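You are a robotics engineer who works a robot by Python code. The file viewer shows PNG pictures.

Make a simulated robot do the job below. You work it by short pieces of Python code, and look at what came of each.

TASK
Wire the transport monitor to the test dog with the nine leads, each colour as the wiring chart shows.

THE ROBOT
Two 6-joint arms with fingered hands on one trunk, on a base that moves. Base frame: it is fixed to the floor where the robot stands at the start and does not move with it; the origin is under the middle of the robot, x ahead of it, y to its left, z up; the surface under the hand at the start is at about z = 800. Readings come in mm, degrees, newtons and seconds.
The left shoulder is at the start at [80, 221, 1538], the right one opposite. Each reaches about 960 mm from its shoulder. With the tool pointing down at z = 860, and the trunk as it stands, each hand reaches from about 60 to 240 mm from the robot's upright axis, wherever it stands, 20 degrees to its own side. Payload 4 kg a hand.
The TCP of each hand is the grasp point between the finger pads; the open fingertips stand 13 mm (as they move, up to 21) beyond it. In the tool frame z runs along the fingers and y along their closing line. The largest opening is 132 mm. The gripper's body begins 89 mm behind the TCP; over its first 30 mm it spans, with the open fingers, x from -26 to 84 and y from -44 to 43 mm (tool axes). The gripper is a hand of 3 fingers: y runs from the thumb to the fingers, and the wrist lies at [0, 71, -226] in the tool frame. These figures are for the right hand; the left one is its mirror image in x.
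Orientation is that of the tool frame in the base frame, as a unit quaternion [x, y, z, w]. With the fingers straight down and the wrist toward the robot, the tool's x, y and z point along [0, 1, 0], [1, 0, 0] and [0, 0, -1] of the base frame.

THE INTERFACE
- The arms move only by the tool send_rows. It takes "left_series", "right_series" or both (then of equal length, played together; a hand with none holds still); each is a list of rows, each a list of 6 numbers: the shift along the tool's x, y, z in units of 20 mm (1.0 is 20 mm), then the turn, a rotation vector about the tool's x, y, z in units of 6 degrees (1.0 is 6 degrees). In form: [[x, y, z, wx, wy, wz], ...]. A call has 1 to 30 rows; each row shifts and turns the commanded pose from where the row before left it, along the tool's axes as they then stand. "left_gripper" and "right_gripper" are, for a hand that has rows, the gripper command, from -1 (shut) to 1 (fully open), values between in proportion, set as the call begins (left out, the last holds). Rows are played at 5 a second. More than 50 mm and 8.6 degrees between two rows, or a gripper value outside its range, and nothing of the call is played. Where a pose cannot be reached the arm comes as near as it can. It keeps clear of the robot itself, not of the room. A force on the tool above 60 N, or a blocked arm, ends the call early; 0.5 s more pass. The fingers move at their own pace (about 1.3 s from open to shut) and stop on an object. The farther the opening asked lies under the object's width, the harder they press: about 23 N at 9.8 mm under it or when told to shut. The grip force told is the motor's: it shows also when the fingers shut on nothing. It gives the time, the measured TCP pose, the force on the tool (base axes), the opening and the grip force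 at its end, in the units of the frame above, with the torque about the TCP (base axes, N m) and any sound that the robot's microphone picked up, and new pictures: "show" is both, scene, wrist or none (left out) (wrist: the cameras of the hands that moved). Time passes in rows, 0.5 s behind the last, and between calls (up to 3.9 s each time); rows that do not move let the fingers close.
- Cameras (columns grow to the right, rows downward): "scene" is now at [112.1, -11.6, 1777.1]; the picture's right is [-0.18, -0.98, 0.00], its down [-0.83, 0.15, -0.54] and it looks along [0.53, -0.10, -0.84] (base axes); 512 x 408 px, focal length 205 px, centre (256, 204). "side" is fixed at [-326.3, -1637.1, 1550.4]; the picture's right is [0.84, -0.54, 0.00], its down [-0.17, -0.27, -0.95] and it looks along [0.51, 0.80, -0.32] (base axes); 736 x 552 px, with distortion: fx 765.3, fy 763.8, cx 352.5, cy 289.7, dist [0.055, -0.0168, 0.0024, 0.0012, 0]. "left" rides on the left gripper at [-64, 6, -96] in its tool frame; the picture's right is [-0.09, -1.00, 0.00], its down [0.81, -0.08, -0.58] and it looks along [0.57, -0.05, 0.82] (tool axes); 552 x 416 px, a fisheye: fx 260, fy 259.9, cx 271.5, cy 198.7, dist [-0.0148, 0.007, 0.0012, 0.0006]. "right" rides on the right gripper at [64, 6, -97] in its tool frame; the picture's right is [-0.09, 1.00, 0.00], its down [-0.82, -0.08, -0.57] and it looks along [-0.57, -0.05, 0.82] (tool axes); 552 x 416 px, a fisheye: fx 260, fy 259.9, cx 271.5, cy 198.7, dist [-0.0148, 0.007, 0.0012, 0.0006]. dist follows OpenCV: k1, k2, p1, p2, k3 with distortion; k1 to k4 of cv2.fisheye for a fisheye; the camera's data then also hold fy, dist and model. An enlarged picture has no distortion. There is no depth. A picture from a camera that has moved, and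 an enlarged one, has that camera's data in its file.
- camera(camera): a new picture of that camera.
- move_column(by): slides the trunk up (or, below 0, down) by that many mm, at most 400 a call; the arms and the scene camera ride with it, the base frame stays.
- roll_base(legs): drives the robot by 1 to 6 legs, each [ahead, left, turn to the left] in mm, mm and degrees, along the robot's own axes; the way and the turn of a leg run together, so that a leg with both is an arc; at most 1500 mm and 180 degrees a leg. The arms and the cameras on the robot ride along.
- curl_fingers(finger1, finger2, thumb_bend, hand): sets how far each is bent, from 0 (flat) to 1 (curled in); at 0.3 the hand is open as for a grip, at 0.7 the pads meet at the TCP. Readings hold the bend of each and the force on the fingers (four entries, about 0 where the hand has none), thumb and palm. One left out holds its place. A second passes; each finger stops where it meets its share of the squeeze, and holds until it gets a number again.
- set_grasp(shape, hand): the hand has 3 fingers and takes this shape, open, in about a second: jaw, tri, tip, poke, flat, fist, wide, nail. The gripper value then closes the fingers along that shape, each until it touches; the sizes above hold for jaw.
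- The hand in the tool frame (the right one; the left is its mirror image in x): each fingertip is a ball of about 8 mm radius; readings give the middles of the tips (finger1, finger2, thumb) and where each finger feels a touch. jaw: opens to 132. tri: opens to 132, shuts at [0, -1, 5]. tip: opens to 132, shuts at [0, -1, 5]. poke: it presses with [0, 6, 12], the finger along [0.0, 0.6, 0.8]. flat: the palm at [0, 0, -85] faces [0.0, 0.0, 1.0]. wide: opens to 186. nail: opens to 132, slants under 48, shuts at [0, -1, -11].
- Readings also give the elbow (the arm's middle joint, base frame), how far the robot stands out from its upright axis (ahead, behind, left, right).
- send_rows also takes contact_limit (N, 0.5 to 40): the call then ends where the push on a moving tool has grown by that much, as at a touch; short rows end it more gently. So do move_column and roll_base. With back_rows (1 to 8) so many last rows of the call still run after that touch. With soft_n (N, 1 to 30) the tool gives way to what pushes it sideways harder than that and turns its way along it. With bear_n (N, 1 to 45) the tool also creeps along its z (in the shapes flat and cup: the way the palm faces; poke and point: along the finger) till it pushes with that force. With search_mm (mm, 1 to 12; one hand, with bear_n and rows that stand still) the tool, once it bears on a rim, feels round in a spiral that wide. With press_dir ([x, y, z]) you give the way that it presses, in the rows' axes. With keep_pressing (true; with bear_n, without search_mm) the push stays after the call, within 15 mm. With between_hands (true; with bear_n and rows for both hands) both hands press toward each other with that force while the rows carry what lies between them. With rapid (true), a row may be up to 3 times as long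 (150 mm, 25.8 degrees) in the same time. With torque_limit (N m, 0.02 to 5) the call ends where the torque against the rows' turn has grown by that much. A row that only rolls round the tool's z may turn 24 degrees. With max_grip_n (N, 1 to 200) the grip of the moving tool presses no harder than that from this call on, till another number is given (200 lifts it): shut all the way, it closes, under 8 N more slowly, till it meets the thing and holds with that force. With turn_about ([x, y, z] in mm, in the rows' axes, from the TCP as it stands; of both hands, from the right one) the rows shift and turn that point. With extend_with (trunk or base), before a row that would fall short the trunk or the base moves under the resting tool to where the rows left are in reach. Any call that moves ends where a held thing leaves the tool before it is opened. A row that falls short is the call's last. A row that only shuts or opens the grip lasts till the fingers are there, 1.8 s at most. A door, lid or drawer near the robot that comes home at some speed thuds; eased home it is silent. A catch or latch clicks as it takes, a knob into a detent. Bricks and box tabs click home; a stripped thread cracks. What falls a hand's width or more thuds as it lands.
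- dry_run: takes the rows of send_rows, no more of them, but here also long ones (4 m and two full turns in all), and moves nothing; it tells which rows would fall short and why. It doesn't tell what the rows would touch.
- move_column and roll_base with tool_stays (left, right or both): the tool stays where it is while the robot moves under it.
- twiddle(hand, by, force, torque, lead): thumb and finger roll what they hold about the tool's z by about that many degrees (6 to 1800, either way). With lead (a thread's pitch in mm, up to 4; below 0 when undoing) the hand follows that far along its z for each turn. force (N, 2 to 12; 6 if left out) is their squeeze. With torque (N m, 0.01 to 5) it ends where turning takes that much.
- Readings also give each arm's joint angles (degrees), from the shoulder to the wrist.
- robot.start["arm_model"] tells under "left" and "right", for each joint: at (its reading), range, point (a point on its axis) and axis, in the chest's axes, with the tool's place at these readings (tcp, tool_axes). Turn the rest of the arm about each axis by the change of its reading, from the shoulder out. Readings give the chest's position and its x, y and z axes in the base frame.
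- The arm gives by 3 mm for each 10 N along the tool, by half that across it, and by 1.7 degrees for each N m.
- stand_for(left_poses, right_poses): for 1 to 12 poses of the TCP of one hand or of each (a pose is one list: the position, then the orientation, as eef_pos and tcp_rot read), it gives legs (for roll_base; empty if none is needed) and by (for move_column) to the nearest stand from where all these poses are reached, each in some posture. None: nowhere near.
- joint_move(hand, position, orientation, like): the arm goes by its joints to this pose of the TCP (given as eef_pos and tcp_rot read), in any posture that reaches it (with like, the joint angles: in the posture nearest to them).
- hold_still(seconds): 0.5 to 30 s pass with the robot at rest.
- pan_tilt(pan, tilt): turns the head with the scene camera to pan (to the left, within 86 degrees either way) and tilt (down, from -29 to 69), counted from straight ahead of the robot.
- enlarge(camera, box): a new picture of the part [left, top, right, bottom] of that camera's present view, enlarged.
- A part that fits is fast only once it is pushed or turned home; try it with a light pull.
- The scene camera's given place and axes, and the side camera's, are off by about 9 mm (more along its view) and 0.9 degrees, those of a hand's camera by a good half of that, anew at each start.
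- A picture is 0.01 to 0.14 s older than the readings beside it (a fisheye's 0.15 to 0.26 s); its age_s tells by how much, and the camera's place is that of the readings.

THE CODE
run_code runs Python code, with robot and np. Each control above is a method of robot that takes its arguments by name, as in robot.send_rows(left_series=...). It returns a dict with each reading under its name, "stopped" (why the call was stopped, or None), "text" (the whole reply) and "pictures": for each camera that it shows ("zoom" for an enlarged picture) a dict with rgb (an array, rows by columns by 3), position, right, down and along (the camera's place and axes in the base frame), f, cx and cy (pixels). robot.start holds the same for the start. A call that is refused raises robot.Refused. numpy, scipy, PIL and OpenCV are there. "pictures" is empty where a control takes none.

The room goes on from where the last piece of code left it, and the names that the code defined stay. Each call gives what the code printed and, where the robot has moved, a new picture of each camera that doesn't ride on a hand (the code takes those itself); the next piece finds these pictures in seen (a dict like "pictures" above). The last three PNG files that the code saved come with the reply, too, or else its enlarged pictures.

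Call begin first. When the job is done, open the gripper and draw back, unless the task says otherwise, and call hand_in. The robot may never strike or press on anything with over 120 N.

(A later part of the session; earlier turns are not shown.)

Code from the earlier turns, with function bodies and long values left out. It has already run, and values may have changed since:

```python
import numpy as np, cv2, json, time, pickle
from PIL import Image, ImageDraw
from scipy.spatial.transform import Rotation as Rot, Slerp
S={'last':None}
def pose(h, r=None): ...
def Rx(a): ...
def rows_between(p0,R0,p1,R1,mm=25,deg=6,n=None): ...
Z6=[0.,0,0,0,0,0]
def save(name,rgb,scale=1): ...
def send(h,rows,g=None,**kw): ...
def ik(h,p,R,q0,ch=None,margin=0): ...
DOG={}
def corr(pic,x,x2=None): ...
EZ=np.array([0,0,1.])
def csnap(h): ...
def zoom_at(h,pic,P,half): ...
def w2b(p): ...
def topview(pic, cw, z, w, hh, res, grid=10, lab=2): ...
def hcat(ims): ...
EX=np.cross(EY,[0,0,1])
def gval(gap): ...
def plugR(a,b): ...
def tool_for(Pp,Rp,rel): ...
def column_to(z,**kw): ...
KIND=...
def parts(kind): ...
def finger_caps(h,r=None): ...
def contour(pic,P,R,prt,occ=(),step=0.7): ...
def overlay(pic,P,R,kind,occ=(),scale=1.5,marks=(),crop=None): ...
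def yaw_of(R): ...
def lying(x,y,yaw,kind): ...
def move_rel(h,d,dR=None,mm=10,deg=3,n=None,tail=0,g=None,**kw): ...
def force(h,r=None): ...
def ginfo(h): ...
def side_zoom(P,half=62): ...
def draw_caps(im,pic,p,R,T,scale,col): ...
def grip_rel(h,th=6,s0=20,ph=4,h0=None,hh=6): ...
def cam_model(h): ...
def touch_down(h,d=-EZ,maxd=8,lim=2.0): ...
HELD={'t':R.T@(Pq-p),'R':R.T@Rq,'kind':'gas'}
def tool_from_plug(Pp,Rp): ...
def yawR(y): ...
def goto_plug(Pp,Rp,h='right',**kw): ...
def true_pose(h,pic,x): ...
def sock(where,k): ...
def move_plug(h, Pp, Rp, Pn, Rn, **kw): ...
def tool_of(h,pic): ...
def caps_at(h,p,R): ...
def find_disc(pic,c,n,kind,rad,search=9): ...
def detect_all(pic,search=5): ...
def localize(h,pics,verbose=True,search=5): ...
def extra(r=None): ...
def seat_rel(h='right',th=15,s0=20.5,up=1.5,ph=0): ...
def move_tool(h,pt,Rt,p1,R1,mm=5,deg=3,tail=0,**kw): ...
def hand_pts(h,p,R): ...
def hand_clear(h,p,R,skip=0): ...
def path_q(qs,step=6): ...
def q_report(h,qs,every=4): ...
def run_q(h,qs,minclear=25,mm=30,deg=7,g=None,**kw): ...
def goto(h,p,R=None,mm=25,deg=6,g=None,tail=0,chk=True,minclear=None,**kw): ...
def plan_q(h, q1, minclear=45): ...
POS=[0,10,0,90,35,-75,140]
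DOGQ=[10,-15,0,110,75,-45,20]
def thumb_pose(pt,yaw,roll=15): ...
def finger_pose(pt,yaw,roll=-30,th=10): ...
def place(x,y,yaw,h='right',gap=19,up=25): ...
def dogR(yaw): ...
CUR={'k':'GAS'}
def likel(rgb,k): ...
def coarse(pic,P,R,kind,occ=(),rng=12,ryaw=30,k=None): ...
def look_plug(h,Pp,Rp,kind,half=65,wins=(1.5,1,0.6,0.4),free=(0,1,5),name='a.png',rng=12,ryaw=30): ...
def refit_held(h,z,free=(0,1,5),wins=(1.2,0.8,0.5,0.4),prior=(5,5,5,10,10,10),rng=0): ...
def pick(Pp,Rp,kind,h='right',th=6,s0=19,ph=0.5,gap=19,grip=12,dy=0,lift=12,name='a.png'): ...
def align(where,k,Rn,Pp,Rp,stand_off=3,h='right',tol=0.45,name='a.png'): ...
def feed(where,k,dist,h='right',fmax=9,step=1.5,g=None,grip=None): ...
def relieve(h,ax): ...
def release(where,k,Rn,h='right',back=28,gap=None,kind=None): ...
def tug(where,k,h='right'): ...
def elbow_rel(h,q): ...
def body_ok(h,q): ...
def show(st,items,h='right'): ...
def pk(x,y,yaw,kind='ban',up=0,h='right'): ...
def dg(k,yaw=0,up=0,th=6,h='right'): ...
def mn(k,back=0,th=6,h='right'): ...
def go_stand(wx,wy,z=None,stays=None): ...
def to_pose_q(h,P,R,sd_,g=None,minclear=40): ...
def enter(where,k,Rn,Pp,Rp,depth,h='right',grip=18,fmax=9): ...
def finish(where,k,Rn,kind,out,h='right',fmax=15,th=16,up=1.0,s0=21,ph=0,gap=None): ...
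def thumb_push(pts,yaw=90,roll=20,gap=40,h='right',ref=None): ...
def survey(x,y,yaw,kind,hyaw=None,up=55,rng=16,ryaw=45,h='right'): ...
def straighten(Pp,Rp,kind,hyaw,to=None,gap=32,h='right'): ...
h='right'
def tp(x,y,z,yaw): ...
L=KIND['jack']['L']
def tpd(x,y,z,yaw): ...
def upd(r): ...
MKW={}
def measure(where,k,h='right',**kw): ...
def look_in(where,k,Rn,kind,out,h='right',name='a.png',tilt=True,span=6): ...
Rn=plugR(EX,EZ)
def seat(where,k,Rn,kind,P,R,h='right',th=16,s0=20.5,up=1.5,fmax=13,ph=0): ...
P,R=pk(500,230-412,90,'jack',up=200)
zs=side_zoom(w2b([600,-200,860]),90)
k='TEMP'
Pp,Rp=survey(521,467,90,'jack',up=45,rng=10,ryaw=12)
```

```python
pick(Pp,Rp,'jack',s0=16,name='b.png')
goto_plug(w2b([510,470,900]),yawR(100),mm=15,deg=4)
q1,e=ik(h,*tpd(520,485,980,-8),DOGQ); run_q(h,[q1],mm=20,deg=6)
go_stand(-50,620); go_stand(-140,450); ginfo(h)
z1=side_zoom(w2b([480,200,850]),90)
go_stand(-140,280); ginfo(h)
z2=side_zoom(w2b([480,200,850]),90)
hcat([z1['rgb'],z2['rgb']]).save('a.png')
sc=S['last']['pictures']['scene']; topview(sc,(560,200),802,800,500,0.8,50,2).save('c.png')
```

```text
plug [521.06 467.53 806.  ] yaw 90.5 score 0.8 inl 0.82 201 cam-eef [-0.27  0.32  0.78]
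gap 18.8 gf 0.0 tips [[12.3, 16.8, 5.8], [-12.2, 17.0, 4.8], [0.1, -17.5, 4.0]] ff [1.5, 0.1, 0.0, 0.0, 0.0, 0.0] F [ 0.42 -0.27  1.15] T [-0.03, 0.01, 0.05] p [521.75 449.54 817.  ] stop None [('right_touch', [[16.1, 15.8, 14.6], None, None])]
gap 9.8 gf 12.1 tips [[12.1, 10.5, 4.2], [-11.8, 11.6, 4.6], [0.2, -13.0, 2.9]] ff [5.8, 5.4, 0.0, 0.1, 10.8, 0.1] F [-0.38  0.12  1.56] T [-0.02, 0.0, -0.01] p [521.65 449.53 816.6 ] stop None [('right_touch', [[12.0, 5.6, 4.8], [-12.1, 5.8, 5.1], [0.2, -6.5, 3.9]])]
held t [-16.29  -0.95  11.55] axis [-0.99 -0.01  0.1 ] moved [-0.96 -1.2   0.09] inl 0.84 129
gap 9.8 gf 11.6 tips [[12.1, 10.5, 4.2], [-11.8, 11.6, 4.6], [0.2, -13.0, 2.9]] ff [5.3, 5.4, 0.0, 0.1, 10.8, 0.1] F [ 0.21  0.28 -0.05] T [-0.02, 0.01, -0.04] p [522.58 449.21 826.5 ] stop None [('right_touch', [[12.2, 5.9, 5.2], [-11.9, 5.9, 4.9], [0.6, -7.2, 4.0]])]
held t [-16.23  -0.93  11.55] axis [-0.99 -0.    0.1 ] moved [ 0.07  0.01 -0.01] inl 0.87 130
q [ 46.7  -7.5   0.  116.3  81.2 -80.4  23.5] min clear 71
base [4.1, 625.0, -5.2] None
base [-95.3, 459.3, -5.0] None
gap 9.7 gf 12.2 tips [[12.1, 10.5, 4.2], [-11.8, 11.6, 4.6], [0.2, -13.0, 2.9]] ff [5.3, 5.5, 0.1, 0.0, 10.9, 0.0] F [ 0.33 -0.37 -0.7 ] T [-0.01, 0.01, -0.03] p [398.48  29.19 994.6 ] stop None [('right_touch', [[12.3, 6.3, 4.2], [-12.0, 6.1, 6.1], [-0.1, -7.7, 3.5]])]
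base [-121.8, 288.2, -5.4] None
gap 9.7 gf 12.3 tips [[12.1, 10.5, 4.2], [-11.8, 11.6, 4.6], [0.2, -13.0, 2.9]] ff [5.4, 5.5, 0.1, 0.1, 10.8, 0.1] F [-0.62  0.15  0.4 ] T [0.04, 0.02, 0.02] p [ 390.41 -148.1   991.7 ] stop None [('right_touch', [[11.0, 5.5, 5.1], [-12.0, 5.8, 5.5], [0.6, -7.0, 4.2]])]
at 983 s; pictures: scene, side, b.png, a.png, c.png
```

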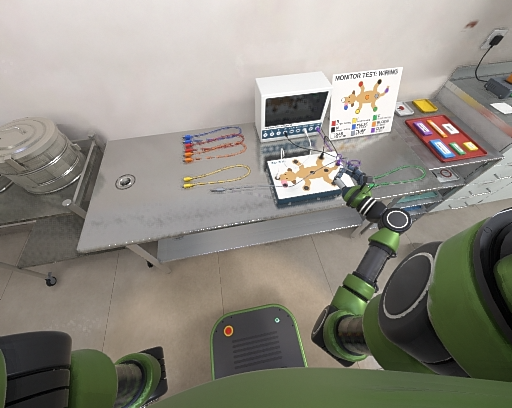

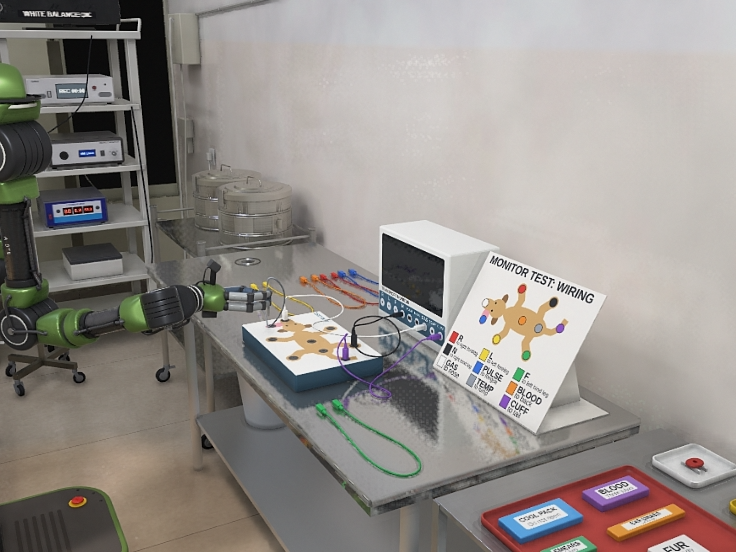

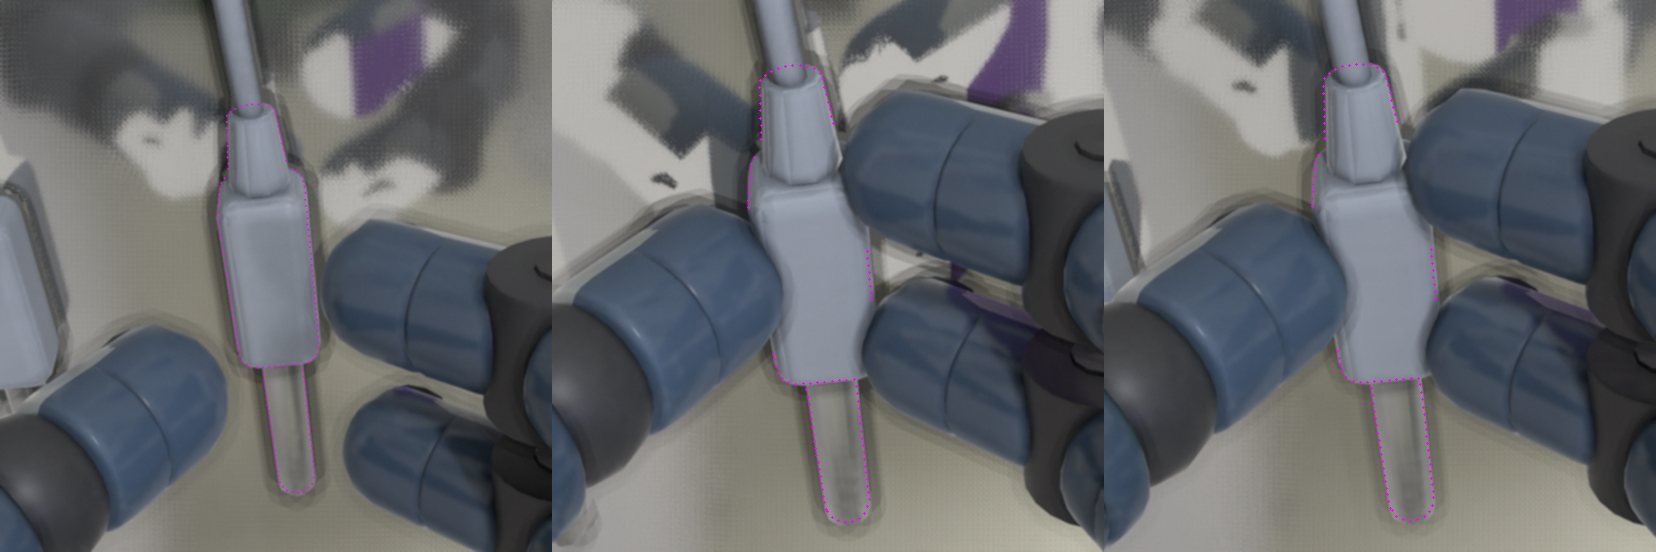

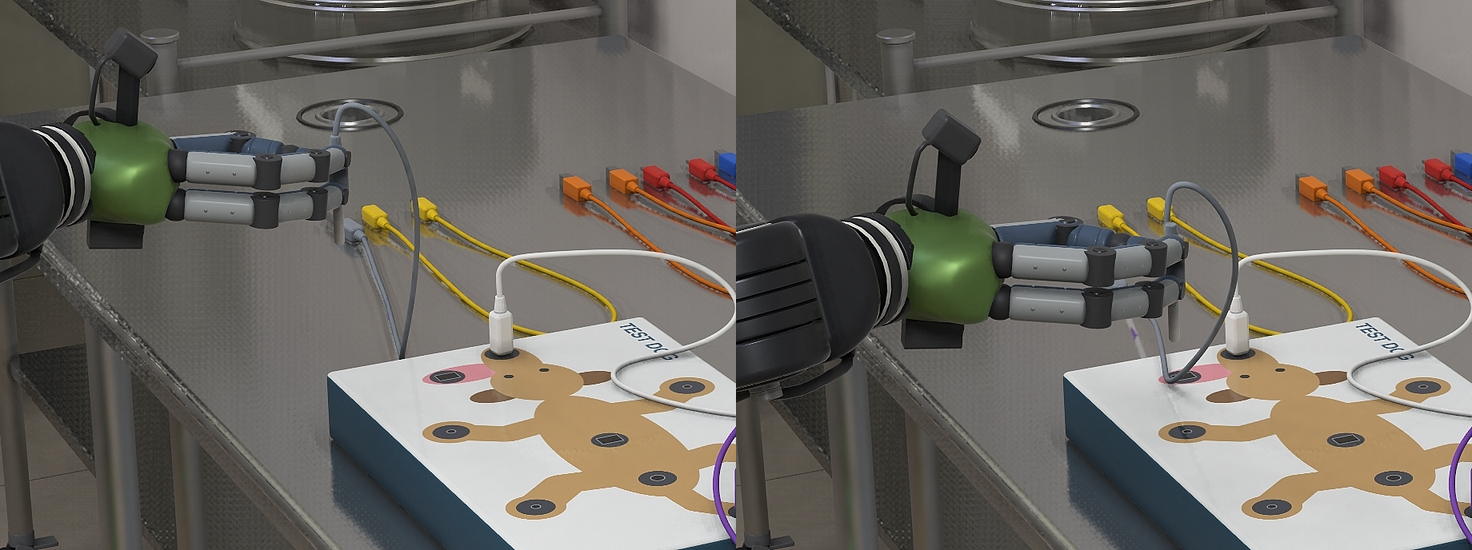

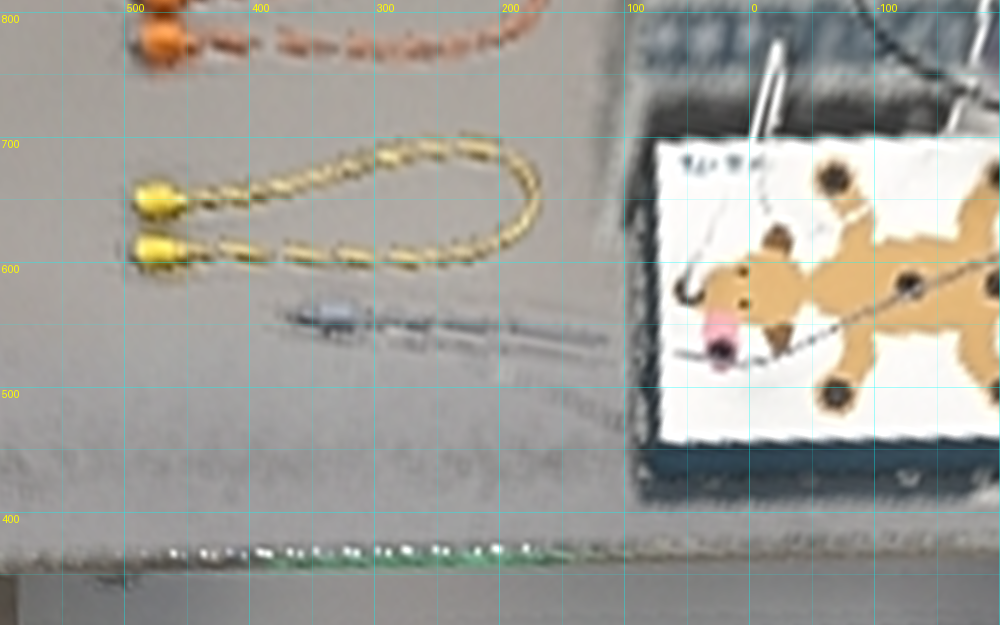

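```python
show((-110,100,1320),[('y%d'%y,dg('TEMP',y,up=u),DOGQ) for y,u in [(-6,0),(0,0),(-6,100)]])
goto_plug(w2b([450,-150,960]),dogR(-6),mm=15,deg=4)
go_stand(-120,120,stays='right')
Rn=dogR(-4)
goto_plug(DOG[k]+EZ*(L+55),Rn,mm=15,deg=4)
goto_plug(DOG[k]+EZ*(L+14),Rn,mm=8,tail=3); ginfo(h)
Pp,Rp,tip=measure('d',k,wins=(4,3,2,1,0.5,0.4))
zs=side_zoom(DOG[k]+EZ*30,35); save('b.png',zs['rgb'],1.4)
```

```text
stand (-110, 100, 1320)
    y-6 [ 15.  -8.  95.  86. -49.   4.] err 0.1 margin 39 arm 74 body 52
    y0 [ 19.  -6.  93.  86. -59.   3.] err 0.0 margin 49 arm 71 body 64
    y-6 [ 15.  -8. 112.  73. -52.  25.] err 0.1 margin 35 arm 152 body 50
base [-106.6, 134.9, -5.4] None
gap 9.7 gf 12.0 tips [[12.1, 10.5, 4.2], [-11.8, 11.6, 4.6], [0.2, -13.0, 2.9]] ff [5.2, 5.5, 0.0, 0.0, 10.8, 0.0] F [-0.03  0.26 -0.21] T [0.04, -0.01, 0.02] p [ 514.84 -163.44  906.1 ] stop None [('right_touch', [[11.5, 5.6, 5.6], [-11.2, 6.4, 4.7], [-0.2, -6.8, 4.9]])]
loc ['dR', 'mR', 'dL', 'mL', 'mF', 'mPULSE', 'mBLOOD', 'dTEMP', 'dTEMP*'] [ 3.67 -0.51  1.82] [ 0.    0.02 -0.08 -0.47 -0.54] sd [0.18 0.28 0.28] rms 0.78
held t [-16.51  -1.11  11.58] axis [-1.   -0.01  0.07] moved [-0.28 -0.17  0.03] inl 0.84 116
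socket - tip (work) [ -1.13  -0.44 -13.41] axis [-0.03  0.   -1.  ] top [-1.    0.07  0.03] cam-eef [ 0.3  -0.65  0.14]
at 992 s; pictures: scene, side, a.png, b.png
```

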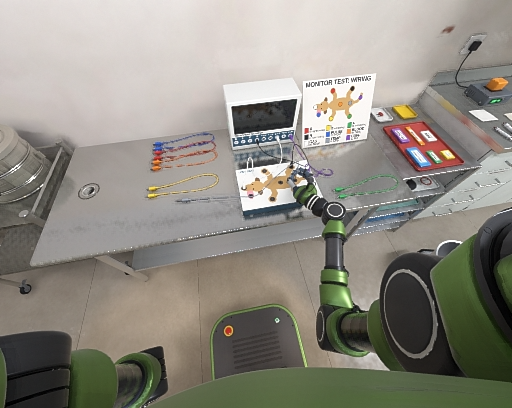

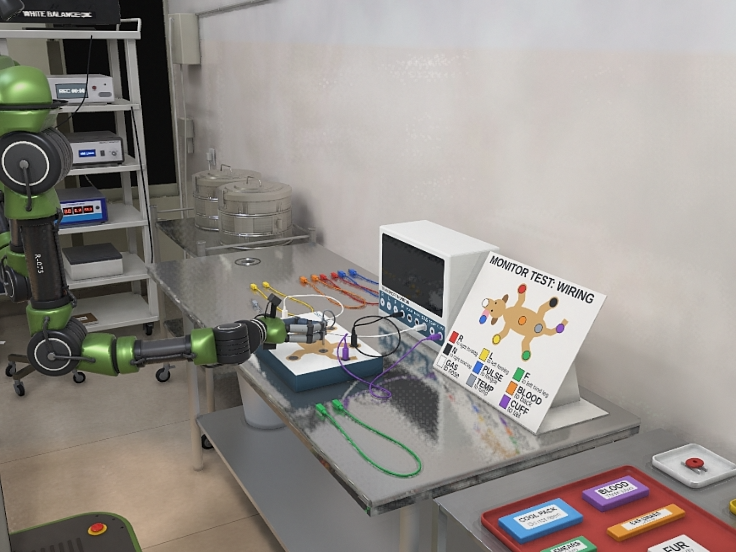

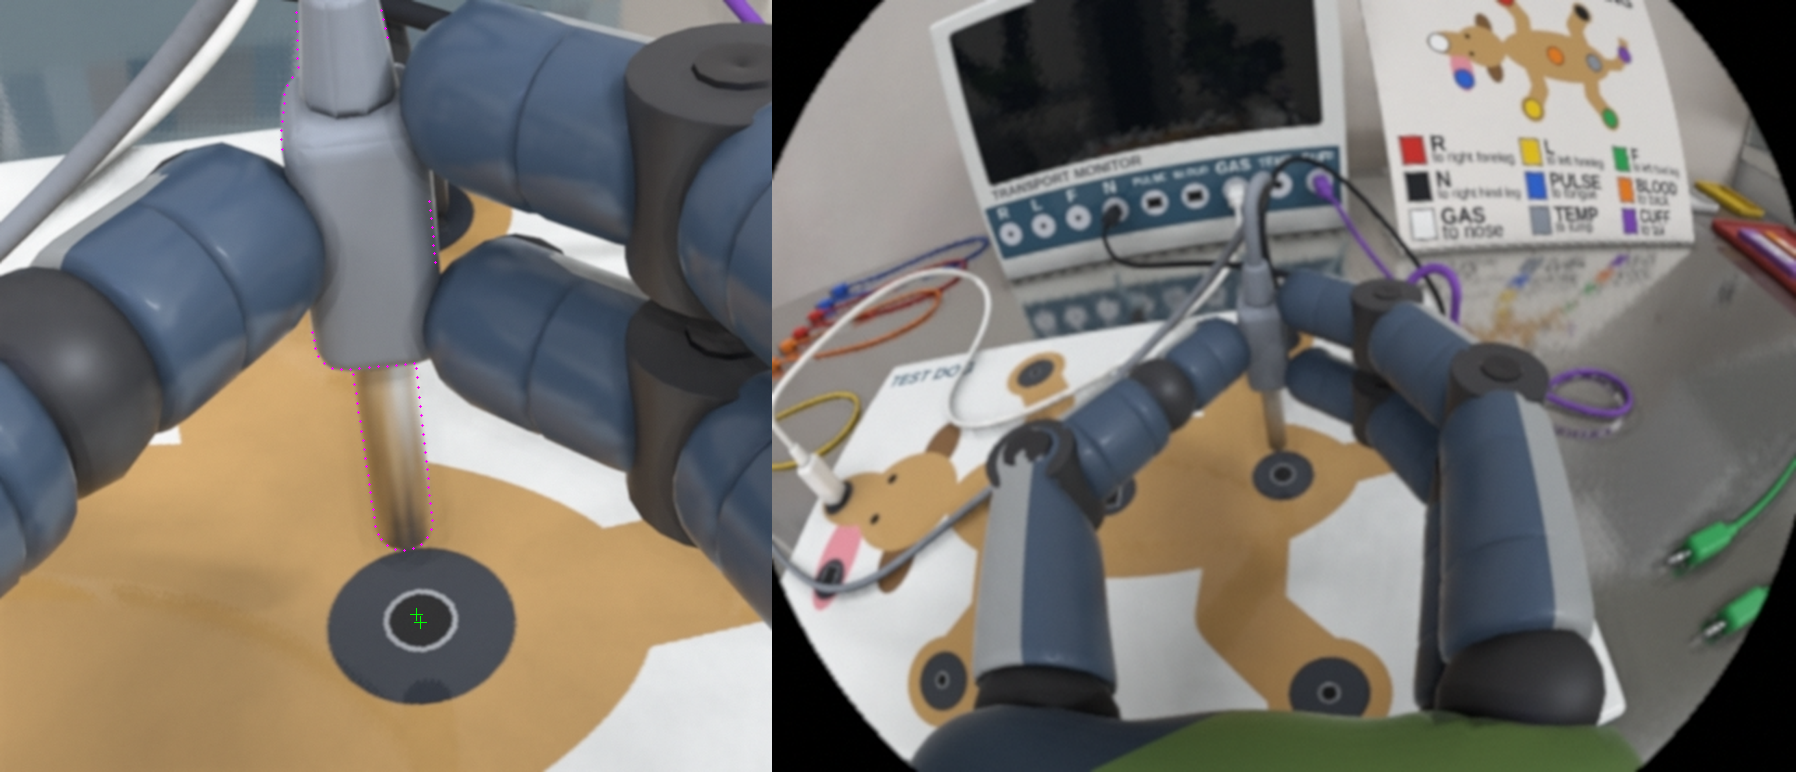

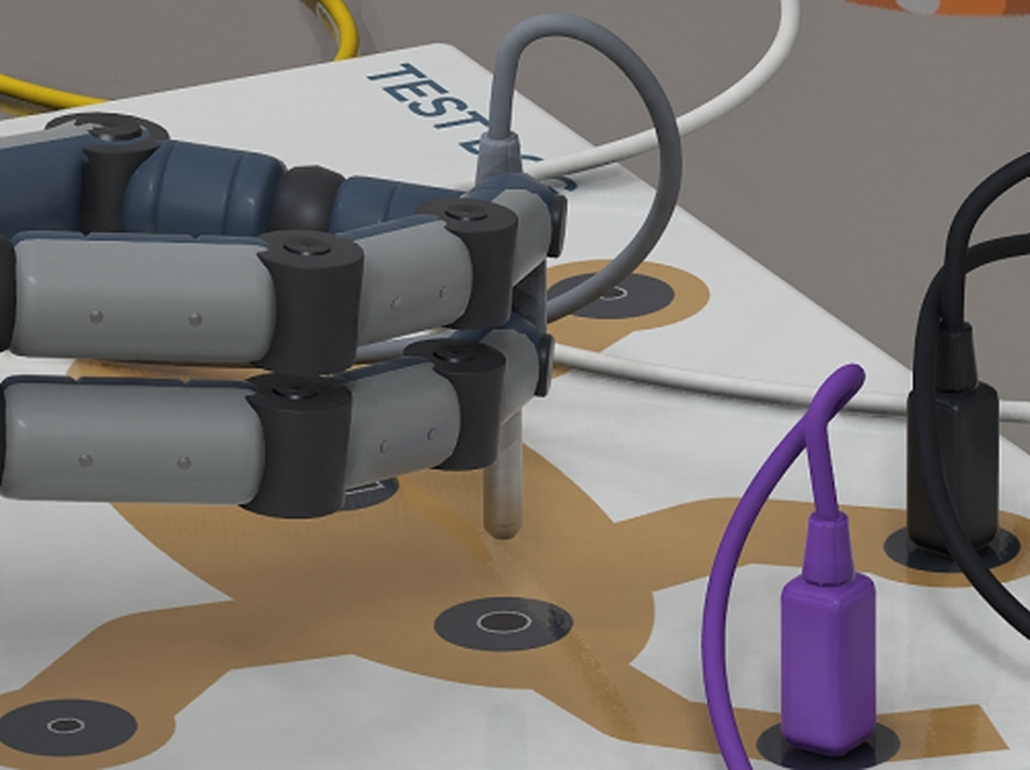

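```python
HELD['t']=HELD['t']+np.array([0.65,0,-0.95])
Pp,Rp,tip=measure('d',k,name=None)
Pp,Rp,tip=enter('d',k,Rn,Pp,Rp,depth=8,grip=14)
```

```text
loc ['dR', 'mR', 'dL', 'mL', 'mF', 'mPULSE', 'mBLOOD', 'dTEMP', 'dTEMP*'] [ 3.64 -0.48  1.83] [-0.01  0.02 -0.08 -0.46 -0.49] sd [0.18 0.28 0.28] rms 0.78
held t [-15.73  -1.    10.62] axis [-1.   -0.01  0.08] moved [ 0.13  0.11 -0.01] inl 0.91 113
socket - tip (work) [ -0.5   -0.41 -14.27] axis [-0.02  0.   -1.  ] top [-1.    0.07  0.02] cam-eef [ 0.26 -0.64  0.13]
loc ['dR', 'mR', 'dL', 'mL', 'mF', 'mPULSE', 'mBLOOD', 'dTEMP', 'dTEMP*'] [1.85 0.26 1.5 ] [ 0.   -0.02 -0.11 -0.57 -0.49] sd [0.17 0.26 0.25] rms 0.58
held t [-16.26  -0.91  10.66] axis [-1.   -0.   -0.01] moved [-0.53  0.09  0.04] inl 0.88 118
socket - tip (work) [ 3.37 -0.31 -1.46] axis [-0.09 -0.   -1.  ] top [-0.99  0.06  0.09] cam-eef [ 1.32  0.02 -1.3 ]
loc ['dR', 'mR', 'dL', 'mL', 'mF', 'mBLOOD', 'dTEMP', 'dTEMP*'] [3.74 0.23 1.94] [-0.01  0.06 -0.08 -0.47 -0.53] sd [0.18 0.25 0.24] rms 0.84
held t [-16.07  -1.25  10.66] axis [-1.   -0.01  0.07] moved [ 0.19 -0.35 -0.  ] inl 0.88 113
socket - tip (work) [-2.46  0.21 -2.51] axis [ 0.08  0.01 -1.  ] top [-0.99  0.08 -0.08] cam-eef [-1.14  0.08  0.34]
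loc ['dR', 'mR', 'dL', 'mL', 'mF', 'mPULSE', 'mBLOOD', 'dTEMP', 'dTEMP*'] [3.66 1.42 1.75] [-0.03  0.06 -0.04 -0.49 -0.55] sd [0.17 0.26 0.25] rms 0.82
held t [-16.71  -1.26  10.7 ] axis [-1.   -0.01 -0.04] moved [-0.65 -0.01  0.04] inl 0.88 119
socket - tip (work) [ 3.41 -0.55 -1.53] axis [-0.11 -0.   -0.99] top [-0.99  0.08  0.11] cam-eef [0.76 0.35 0.28]
loc ['dR', 'mR', 'dL', 'mL', 'mF', 'mPULSE', 'mBLOOD', 'dTEMP', 'mTEMP', 'dTEMP*'] [3.5  0.34 3.35] [ 0.07  0.18 -0.2  -0.47 -0.66] sd [0.17 0.24 0.24] rms 1.0
held t [-17.44  -1.25  10.67] axis [-0.98  0.01 -0.18] moved [-0.72  0.01 -0.03] inl 0.81 126
socket - tip (work) [ 4.44 -0.26 -1.92] axis [-0.14  0.   -0.99] top [-0.99  0.07  0.14] cam-eef [ 0.55 -0.23 -0.14]
feed (mm, axial N, side N) [(1.5, -0.2, 0.3), (3.0, -0.1, 0.1), (4.5, -0.4, 0.1), (np.float64(5.4), 2.5, 0.3)]
loc ['dR', 'mR', 'dL', 'mL', 'mF', 'mPULSE', 'mBLOOD', 'dTEMP', 'mTEMP', 'dTEMP*'] [2.7  0.85 3.18] [-0.04 -0.   -0.04 -0.52 -0.51] sd [0.16 0.22 0.22] rms 0.8
held t [-16.48  -1.36  10.85] axis [-1.   -0.01 -0.05] moved [ 0.96 -0.11  0.18] inl 0.79 115
socket - tip (work) [0.1  0.02 1.96] axis [-0.    0.01 -1.  ] top [-1.    0.07  0.  ] cam-eef [ 0.1   1.12 -0.63]
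feed (mm, axial N, side N) [(1.5, 4.0, 0.9), (3.0, 6.0, 2.3), (4.5, 8.1, 2.4), (6.0, 11.7, 3.8)]
gap 9.6 gf 14.7 tips [[12.1, 10.5, 4.2], [-11.8, 11.6, 4.6], [0.2, -13.0, 2.9]] ff [6.5, 6.6, 0.0, 0.0, 12.7, 0.0] F [-3.8   0.19 11.7 ] T [0.0, -0.06, -0.02] p [ 509.73 -163.58  888.3 ] stop None [('right_touch', [[10.8, 5.0, 5.2], [-12.0, 4.1, 4.5], [-0.3, -6.6, 3.4]])]
loc ['dR', 'mR', 'dL', 'mL', 'mF', 'mPULSE', 'mBLOOD', 'dTEMP', 'mTEMP', 'dTEMP*'] [1.68 0.25 2.17] [-0.01  0.02 -0.09 -0.49 -0.46] sd [0.16 0.22 0.21] rms 0.59
held t [-15.66  -1.07  10.89] axis [-1.    0.01 -0.03] moved [0.81 0.29 0.04] inl 0.83 114
socket - tip (work) [-0.25  0.03  2.22] axis [ 0.03 -0.01 -1.  ] top [-1.    0.07 -0.03] cam-eef [ 1.08 -0.34 -0.21]
at 1007 s; pictures: scene, side, a.png
```

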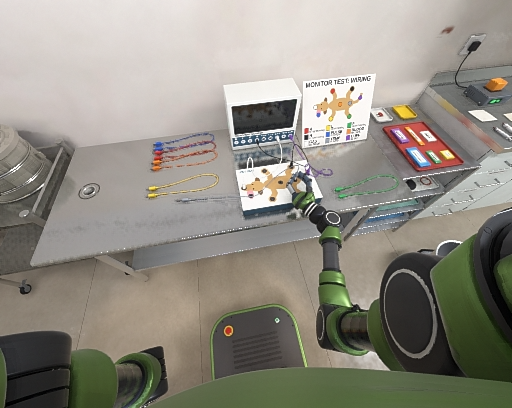

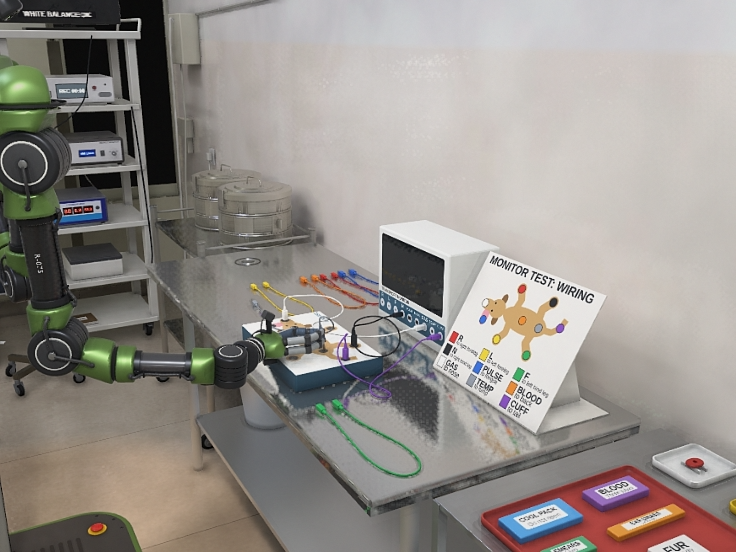

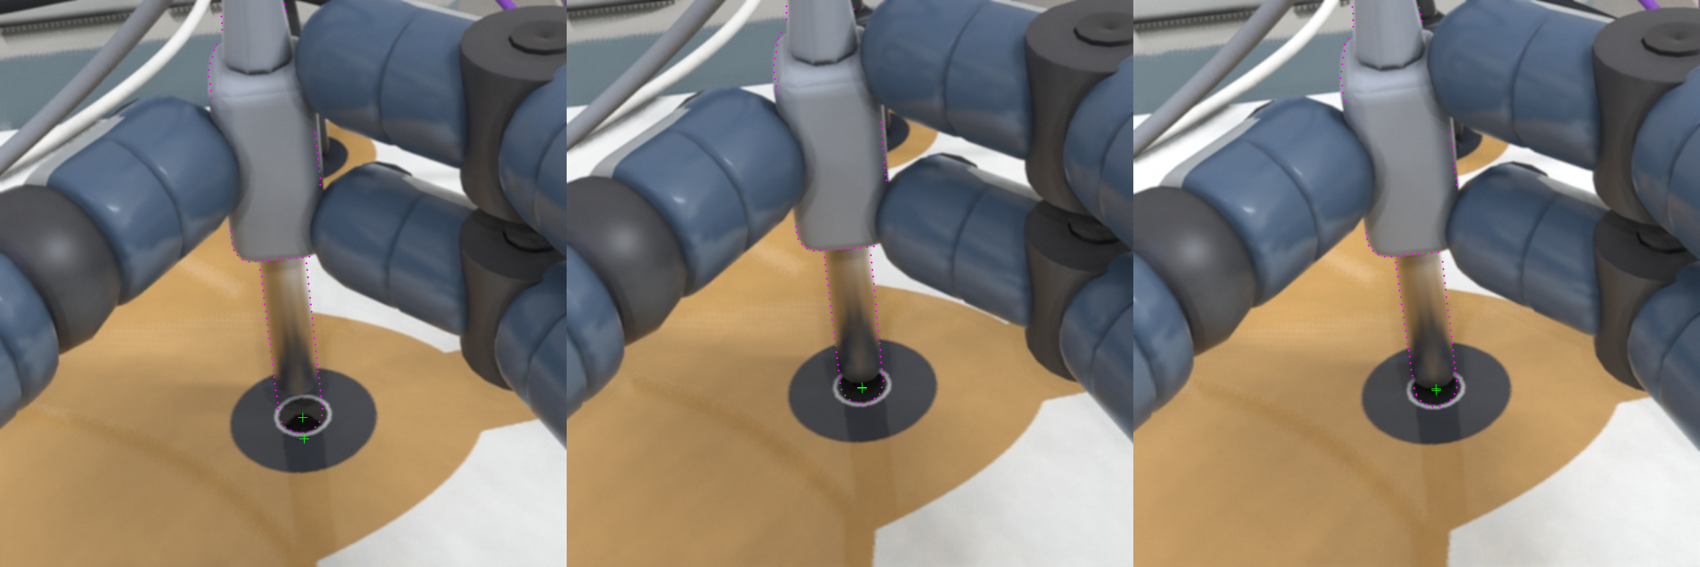

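```python
move_rel(h,EZ*20,mm=4,tail=3); ginfo(h)
HELD['R']=Rot.from_matrix(HELD['R']).as_matrix()
rel=grip_rel(h,th=4,s0=16,ph=0.5); HELD['R']=rel[1].T; HELD['t']=np.array([-15.7,-1.0,10.6])
goto_plug(DOG[k]+EZ*(L+18),Rn,mm=5,deg=2,tail=3)
Pp,Rp,tip=measure('d',k,name=None,wins=(3,2,1,0.5,0.4)); im0=S['im']
zs=side_zoom(DOG[k]+EZ*30,35)
hcat([im0,Image.fromarray(zs['rgb']).resize((1030,772),Image.LANCZOS)]).save('a.png')
```

```text
gap 10.3 gf 14.3 tips [[12.1, 10.5, 4.2], [-11.8, 11.6, 4.6], [0.2, -13.0, 2.9]] ff [6.5, 7.2, 0.0, 0.1, 13.6, 0.1] F [-0.22 -0.02 -0.37] T [-0.03, 0.01, 0.03] p [ 512.74 -164.72  903.4 ] stop None [('right_touch', [[10.9, 4.7, 4.9], [-10.6, 4.6, 4.0], [-0.4, -7.3, 4.7]])]
loc ['dR', 'mR', 'dL', 'mL', 'mF', 'mPULSE', 'mBLOOD', 'dTEMP', 'dTEMP*'] [ 3.09 -0.76  2.01] [-0.04 -0.02 -0.01 -0.51 -0.52] sd [0.18 0.28 0.28] rms 0.72
held t [-16.04  -1.31  10.62] axis [-1.   -0.01  0.07] moved [-0.34 -0.31  0.02] inl 0.89 114
socket - tip (work) [  0.44  -1.21 -17.3 ] axis [ 0.    0.01 -1.  ] top [-1.    0.07 -0.  ] cam-eef [-0.07 -0.81 -0.91]
at 1010 s; pictures: scene, side, a.png
```

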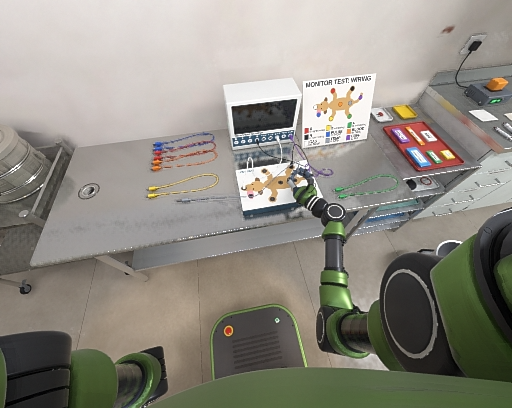

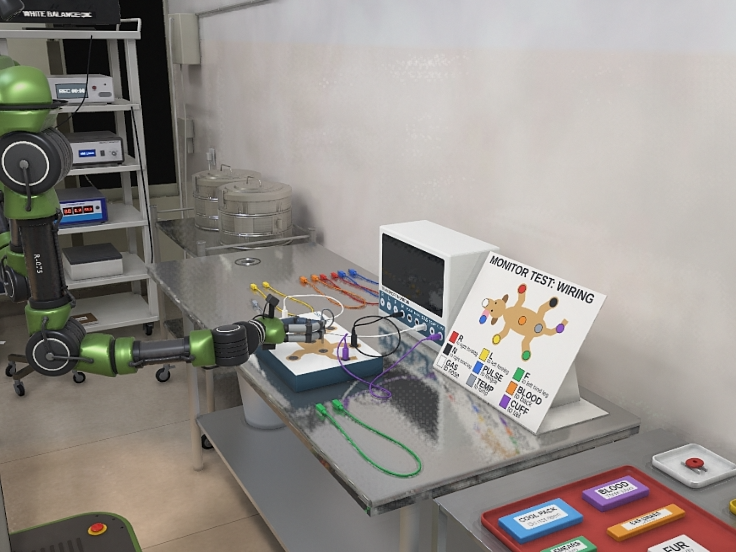

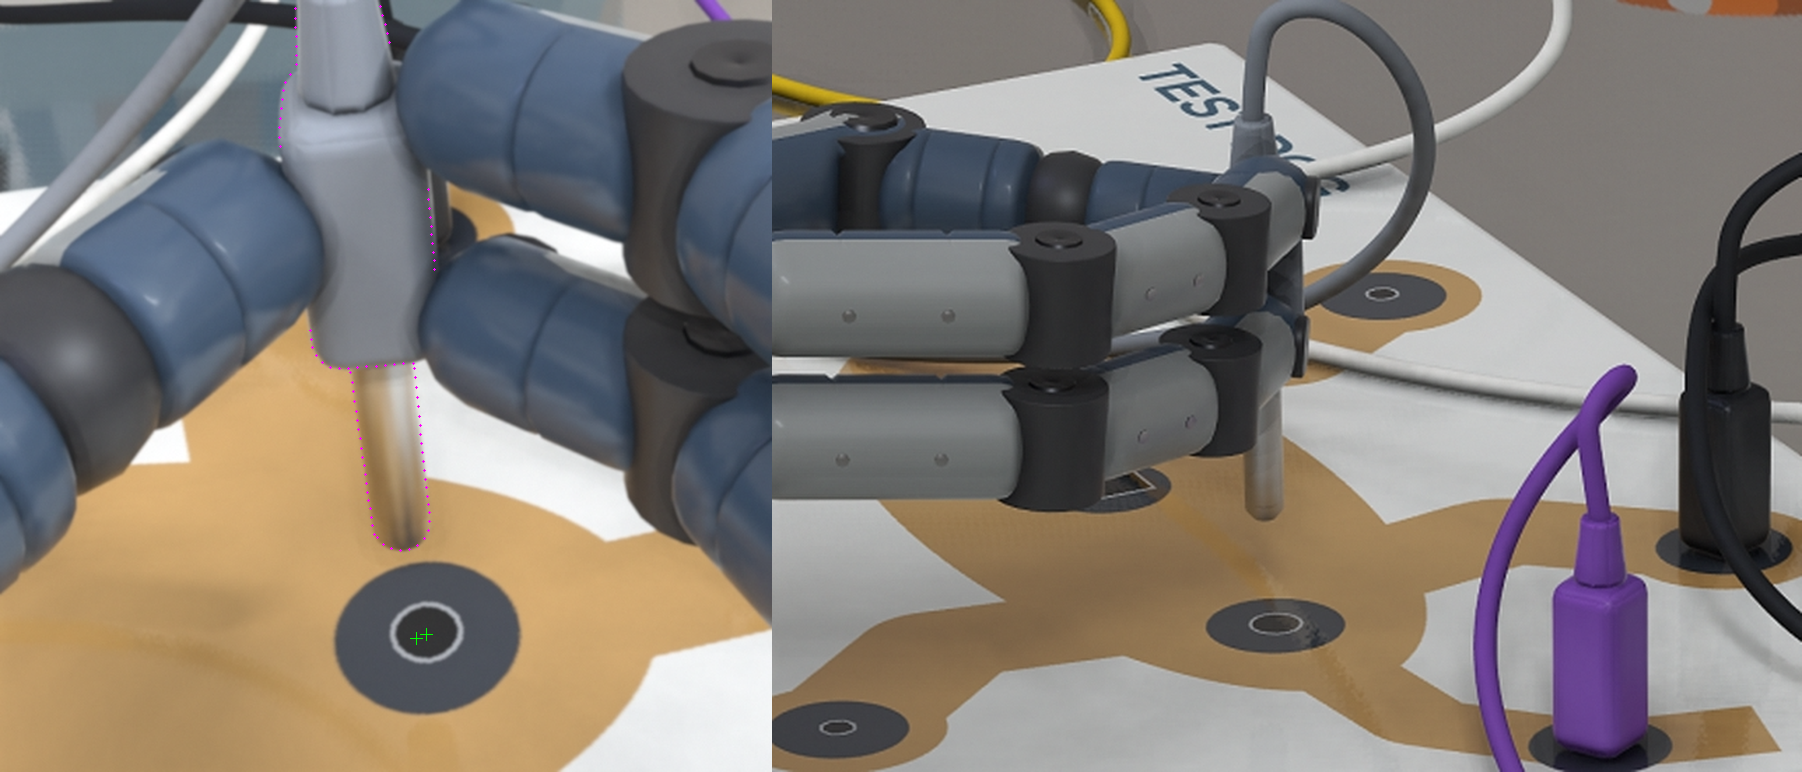

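```python
MKW.clear(); MKW.update(half=66,free=(0,1,5),wins=(1.2,0.8,0.5,0.4))
HELD['t']=HELD['t']+np.array([0.4,0,-0.6])
Pp,Rp,tip=measure('d',k,name=None)
Pp,Rp,tip=align('d',k,Rn,Pp,Rp,stand_off=3,name=None); im0=S['im']
zs=side_zoom(DOG[k]+EZ*30,35)
hcat([im0,Image.fromarray(zs['rgb']).resize((1030,772),Image.LANCZOS)]).save('a.png')
```

```text
loc ['dR', 'mR', 'dL', 'mL', 'mF', 'mPULSE', 'mBLOOD', 'dTEMP', 'dTEMP*'] [ 3.08 -0.75  2.  ] [-0.04 -0.02 -0.02 -0.5  -0.53] sd [0.18 0.28 0.28] rms 0.73
held t [-15.57  -1.24  10.02] axis [-1.   -0.01  0.07] moved [ 0.07  0.08 -0.  ] inl 0.9 112
socket - tip (work) [  1.01  -1.17 -17.81] axis [ 0.01  0.01 -1.  ] top [-1.    0.07 -0.  ] cam-eef [-0.07 -0.8  -0.91]
loc ['dR', 'mR', 'dL', 'mL', 'mF', 'mPULSE', 'mBLOOD', 'dTEMP', 'dTEMP*'] [3.14 0.55 2.33] [-0.   -0.01 -0.05 -0.47 -0.51] sd [0.17 0.26 0.25] rms 0.75
held t [-15.51  -1.16  10.01] axis [-1.   -0.01  0.07] moved [ 0.06  0.08 -0.  ] inl 0.88 112
socket - tip (work) [-0.73 -0.16 -3.91] axis [ 0. -0. -1.] top [-1.    0.07 -0.  ] cam-eef [ 1.25 -0.38 -0.36]
loc ['dR', 'mR', 'dL', 'mL', 'mF', 'mPULSE', 'mBLOOD', 'dTEMP', 'dTEMP*'] [ 2.36 -0.32  2.71] [-0.03 -0.02 -0.04 -0.47 -0.53] sd [0.17 0.26 0.25] rms 0.7
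held t [-15.57  -1.13  10.02] axis [-1.   -0.01  0.07] moved [-0.06  0.03  0.01] inl 0.96 112
socket - tip (work) [ 0.43  0.43 -1.64] axis [-0.01 -0.   -1.  ] top [-1.    0.07  0.01] cam-eef [-0.52 -0.3   0.02]
loc ['dR', 'mR', 'dL', 'mL', 'mF', 'mPULSE', 'mBLOOD', 'dTEMP', 'dTEMP*'] [2.12 0.39 2.82] [ 0.03  0.06 -0.1  -0.45 -0.49] sd [0.17 0.26 0.26] rms 0.72
held t [-15.52  -1.12  10.01] axis [-1.   -0.01  0.07] moved [ 0.06  0.   -0.  ] inl 0.92 112
socket - tip (work) [ 0.31 -0.19 -3.35] axis [ 0. -0. -1.] top [-1.    0.07 -0.  ] cam-eef [ 0.37 -0.79  0.01]
at 1014 s; pictures: scene, side, a.png
```

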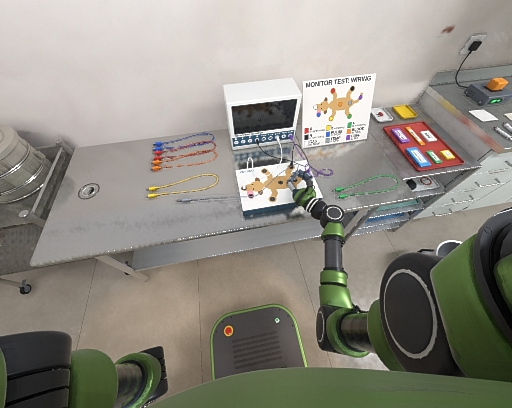

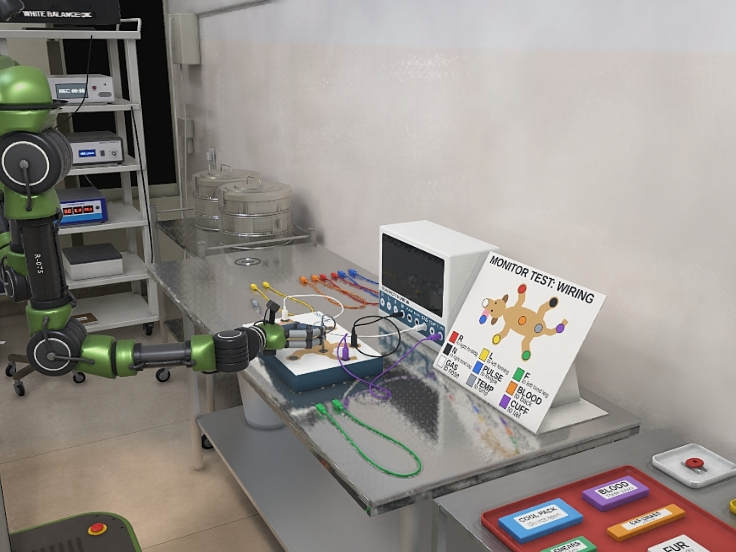

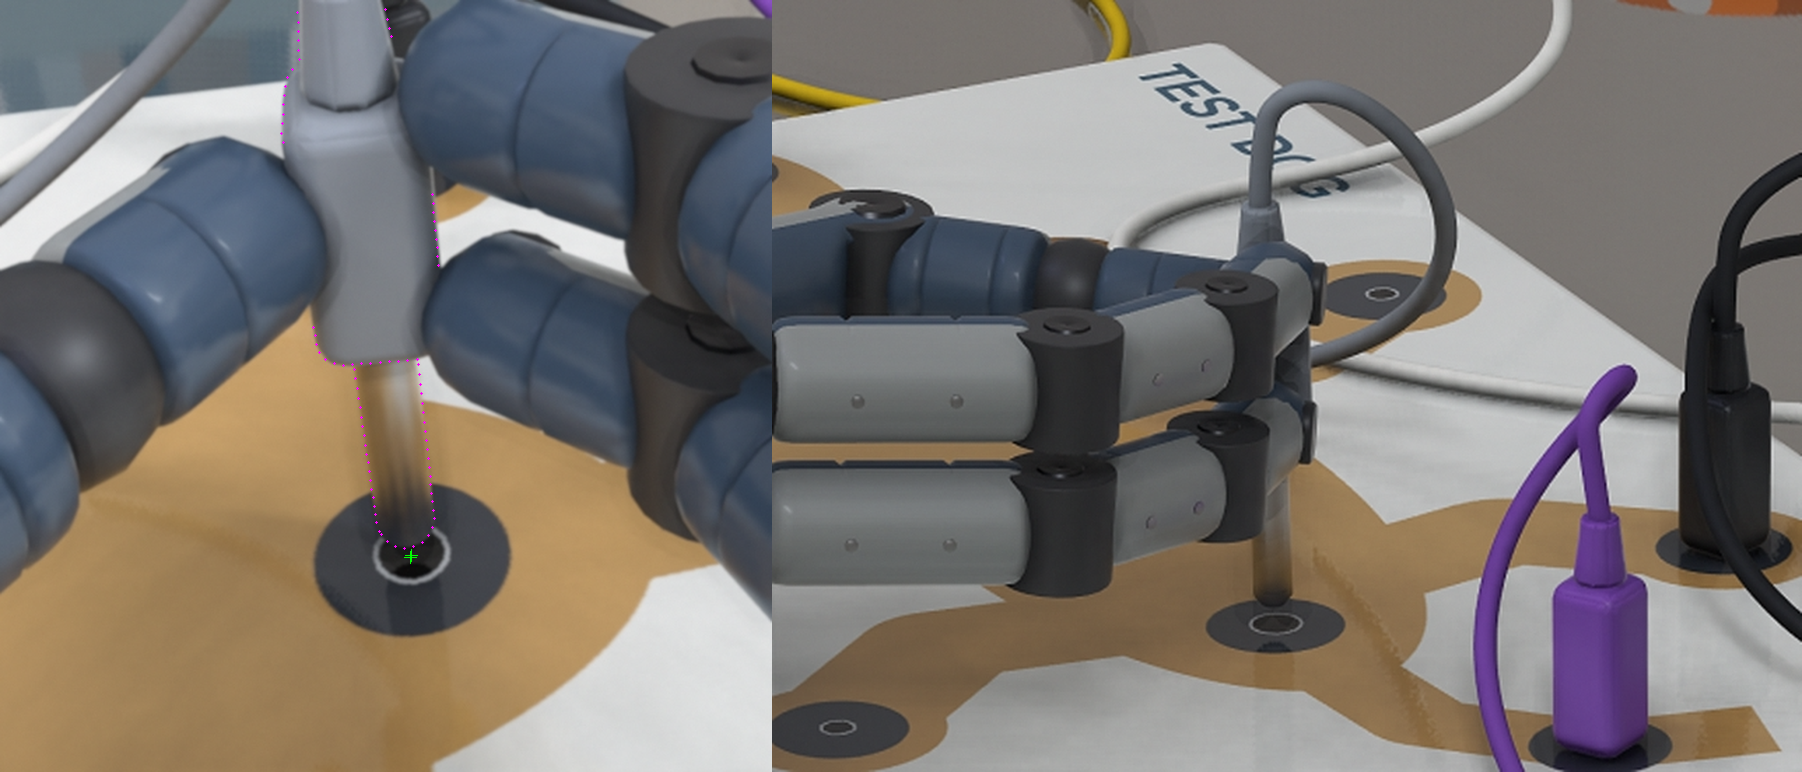

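```python
done,f=feed('d',k,12.5,fmax=4)
Pp,Rp,tip=measure('d',k,name=None); d=(tip-DOG[k])@-EZ; print('depth',d)
if d>7:
    out=finish('d',k,Rn,'jack',out=L-d,fmax=16)
```

```text
feed (mm, axial N, side N) [(1.5, -0.2, 0.4), (3.0, -0.2, 0.5), (4.5, -0.3, 0.1), (6.0, 0.5, 0.4), (7.5, 0.4, 0.6), (9.0, -0.0, 0.7), (10.5, 0.2, 0.5), (12.0, -0.3, 0.4), (12.5, -0.1, 0.9)]
loc ['mR', 'dL', 'mL', 'mF', 'mPULSE', 'mBLOOD', 'dTEMP', 'dTEMP*'] [1.17 0.91 3.09] [ 0.07 -0.02 -0.06 -0.44 -0.43] sd [0.17 0.25 0.23] rms 0.7
held t [-15.62  -1.14  10.02] axis [-1.   -0.02  0.07] moved [-0.11 -0.01  0.01] inl 0.84 111
socket - tip (work) [-0.23  0.21  8.13] axis [ 0.    0.01 -1.  ] top [-1.    0.07 -0.  ] cam-eef [ 0.99  2.1  -0.66]
depth 8.12828070935143
loc ['mR', 'dL', 'mL', 'dF', 'mF', 'mPULSE', 'mBLOOD'] [ 2.81 -0.72  1.45] [-0.01  0.07 -0.13 -0.5  -0.23] sd [0.15 0.28 0.33] rms 0.73
stands off 21.23 side 0.76 roll/pitch/yaw [-29.21   2.71  -0.12] inl 0.95
loc ['dR', 'mR', 'dL', 'mL', 'dF', 'mF', 'mPULSE', 'mBLOOD', 'dTEMP', 'mTEMP', 'dTEMP*'] [1.35 0.33 0.24] [ 0.02  0.   -0.09 -0.44 -0.43] sd [0.13 0.21 0.26] rms 0.48
gap 22.5 gf 0.1 tips [[11.6, 18.4, 5.1], [-12.0, 18.1, 4.4], [0.4, -20.6, 4.1]] ff [0.0, 0.1, 0.1, 0.0, 0.0, 0.0] F [-0.12 -0.15  0.14] T [-0.02, -0.01, 0.0] p [ 518.36 -165.84  887.9 ] stop None []
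gap 9.9 gf 20.1 tips [[12.5, 9.5, 4.5], [-12.6, 11.7, 5.3], [-0.2, -12.0, 2.4]] ff [7.8, 9.8, 0.0, 0.0, 15.5, 0.0] F [-0.2  -0.6   0.05] T [-0.07, 0.03, 0.0] p [ 518.1  -166.26  887.9 ] stop None [('right_touch', [[7.1, 5.6, 4.5], [-10.4, 7.7, 6.4], [-0.2, -5.6, 4.8]])]
NOTE ['heard: snap']
feed (mm, axial N, side N) [(1.5, 2.0, 1.6), (3.0, 2.8, 1.4), (4.5, 4.0, 1.7), (6.0, 2.9, 2.0), (7.5, 2.7, 2.2), (9.0, 2.7, 1.8), (10.5, 3.9, 1.9), (12.0, 6.0, 1.8), (13.5, 6.8, 2.4), (15.0, 8.7, 2.0), (16.5, 9.7, 2.9), (18.0, 8.3, 2.1), (19.5, 8.4, 1.8), (21.0, 8.5, 2.2), (22.5, 8.1, 1.9), (24.0, 7.7, 1.7), (25.5, 8.0, 1.8), (27.0, 9.8, 2.1), (28.5, 12.5, 2.3), (30.0, 14.6, 1.3), (31.5, 16.4, 1.5)]
gap 10.1 gf 20.2 tips [[11.2, 8.2, 4.9], [-11.9, 12.1, 3.8], [0.0, -11.8, 3.1]] ff [13.0, 10.9, 0.0, 0.0, 18.6, 0.0] F [-1.48 -0.4  16.44] T [-0.09, -0.06, 0.0] p [ 517.06 -167.05  866.1 ] stop None [('right_touch', [[8.0, 6.5, 3.8], [-11.0, 6.5, 6.0], [-0.2, -6.9, 4.9]])]
loc ['dR', 'mR', 'dL', 'mL', 'dF', 'mF', 'mPULSE', 'dBLOOD', 'mBLOOD', 'mTEMP', 'dTEMP*'] [ 1.17  1.11 -0.22] [-0.08 -0.08 -0.01 -0.44 -0.39] sd [0.13 0.2  0.26] rms 0.48
stands off 0.75 side 0.19 roll/pitch/yaw [65.19  0.   -2.31] inl 0.66
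sounds [(1054.0, ['heard: snap'])]
at 1066 s; pictures: scene, side, a.png
```

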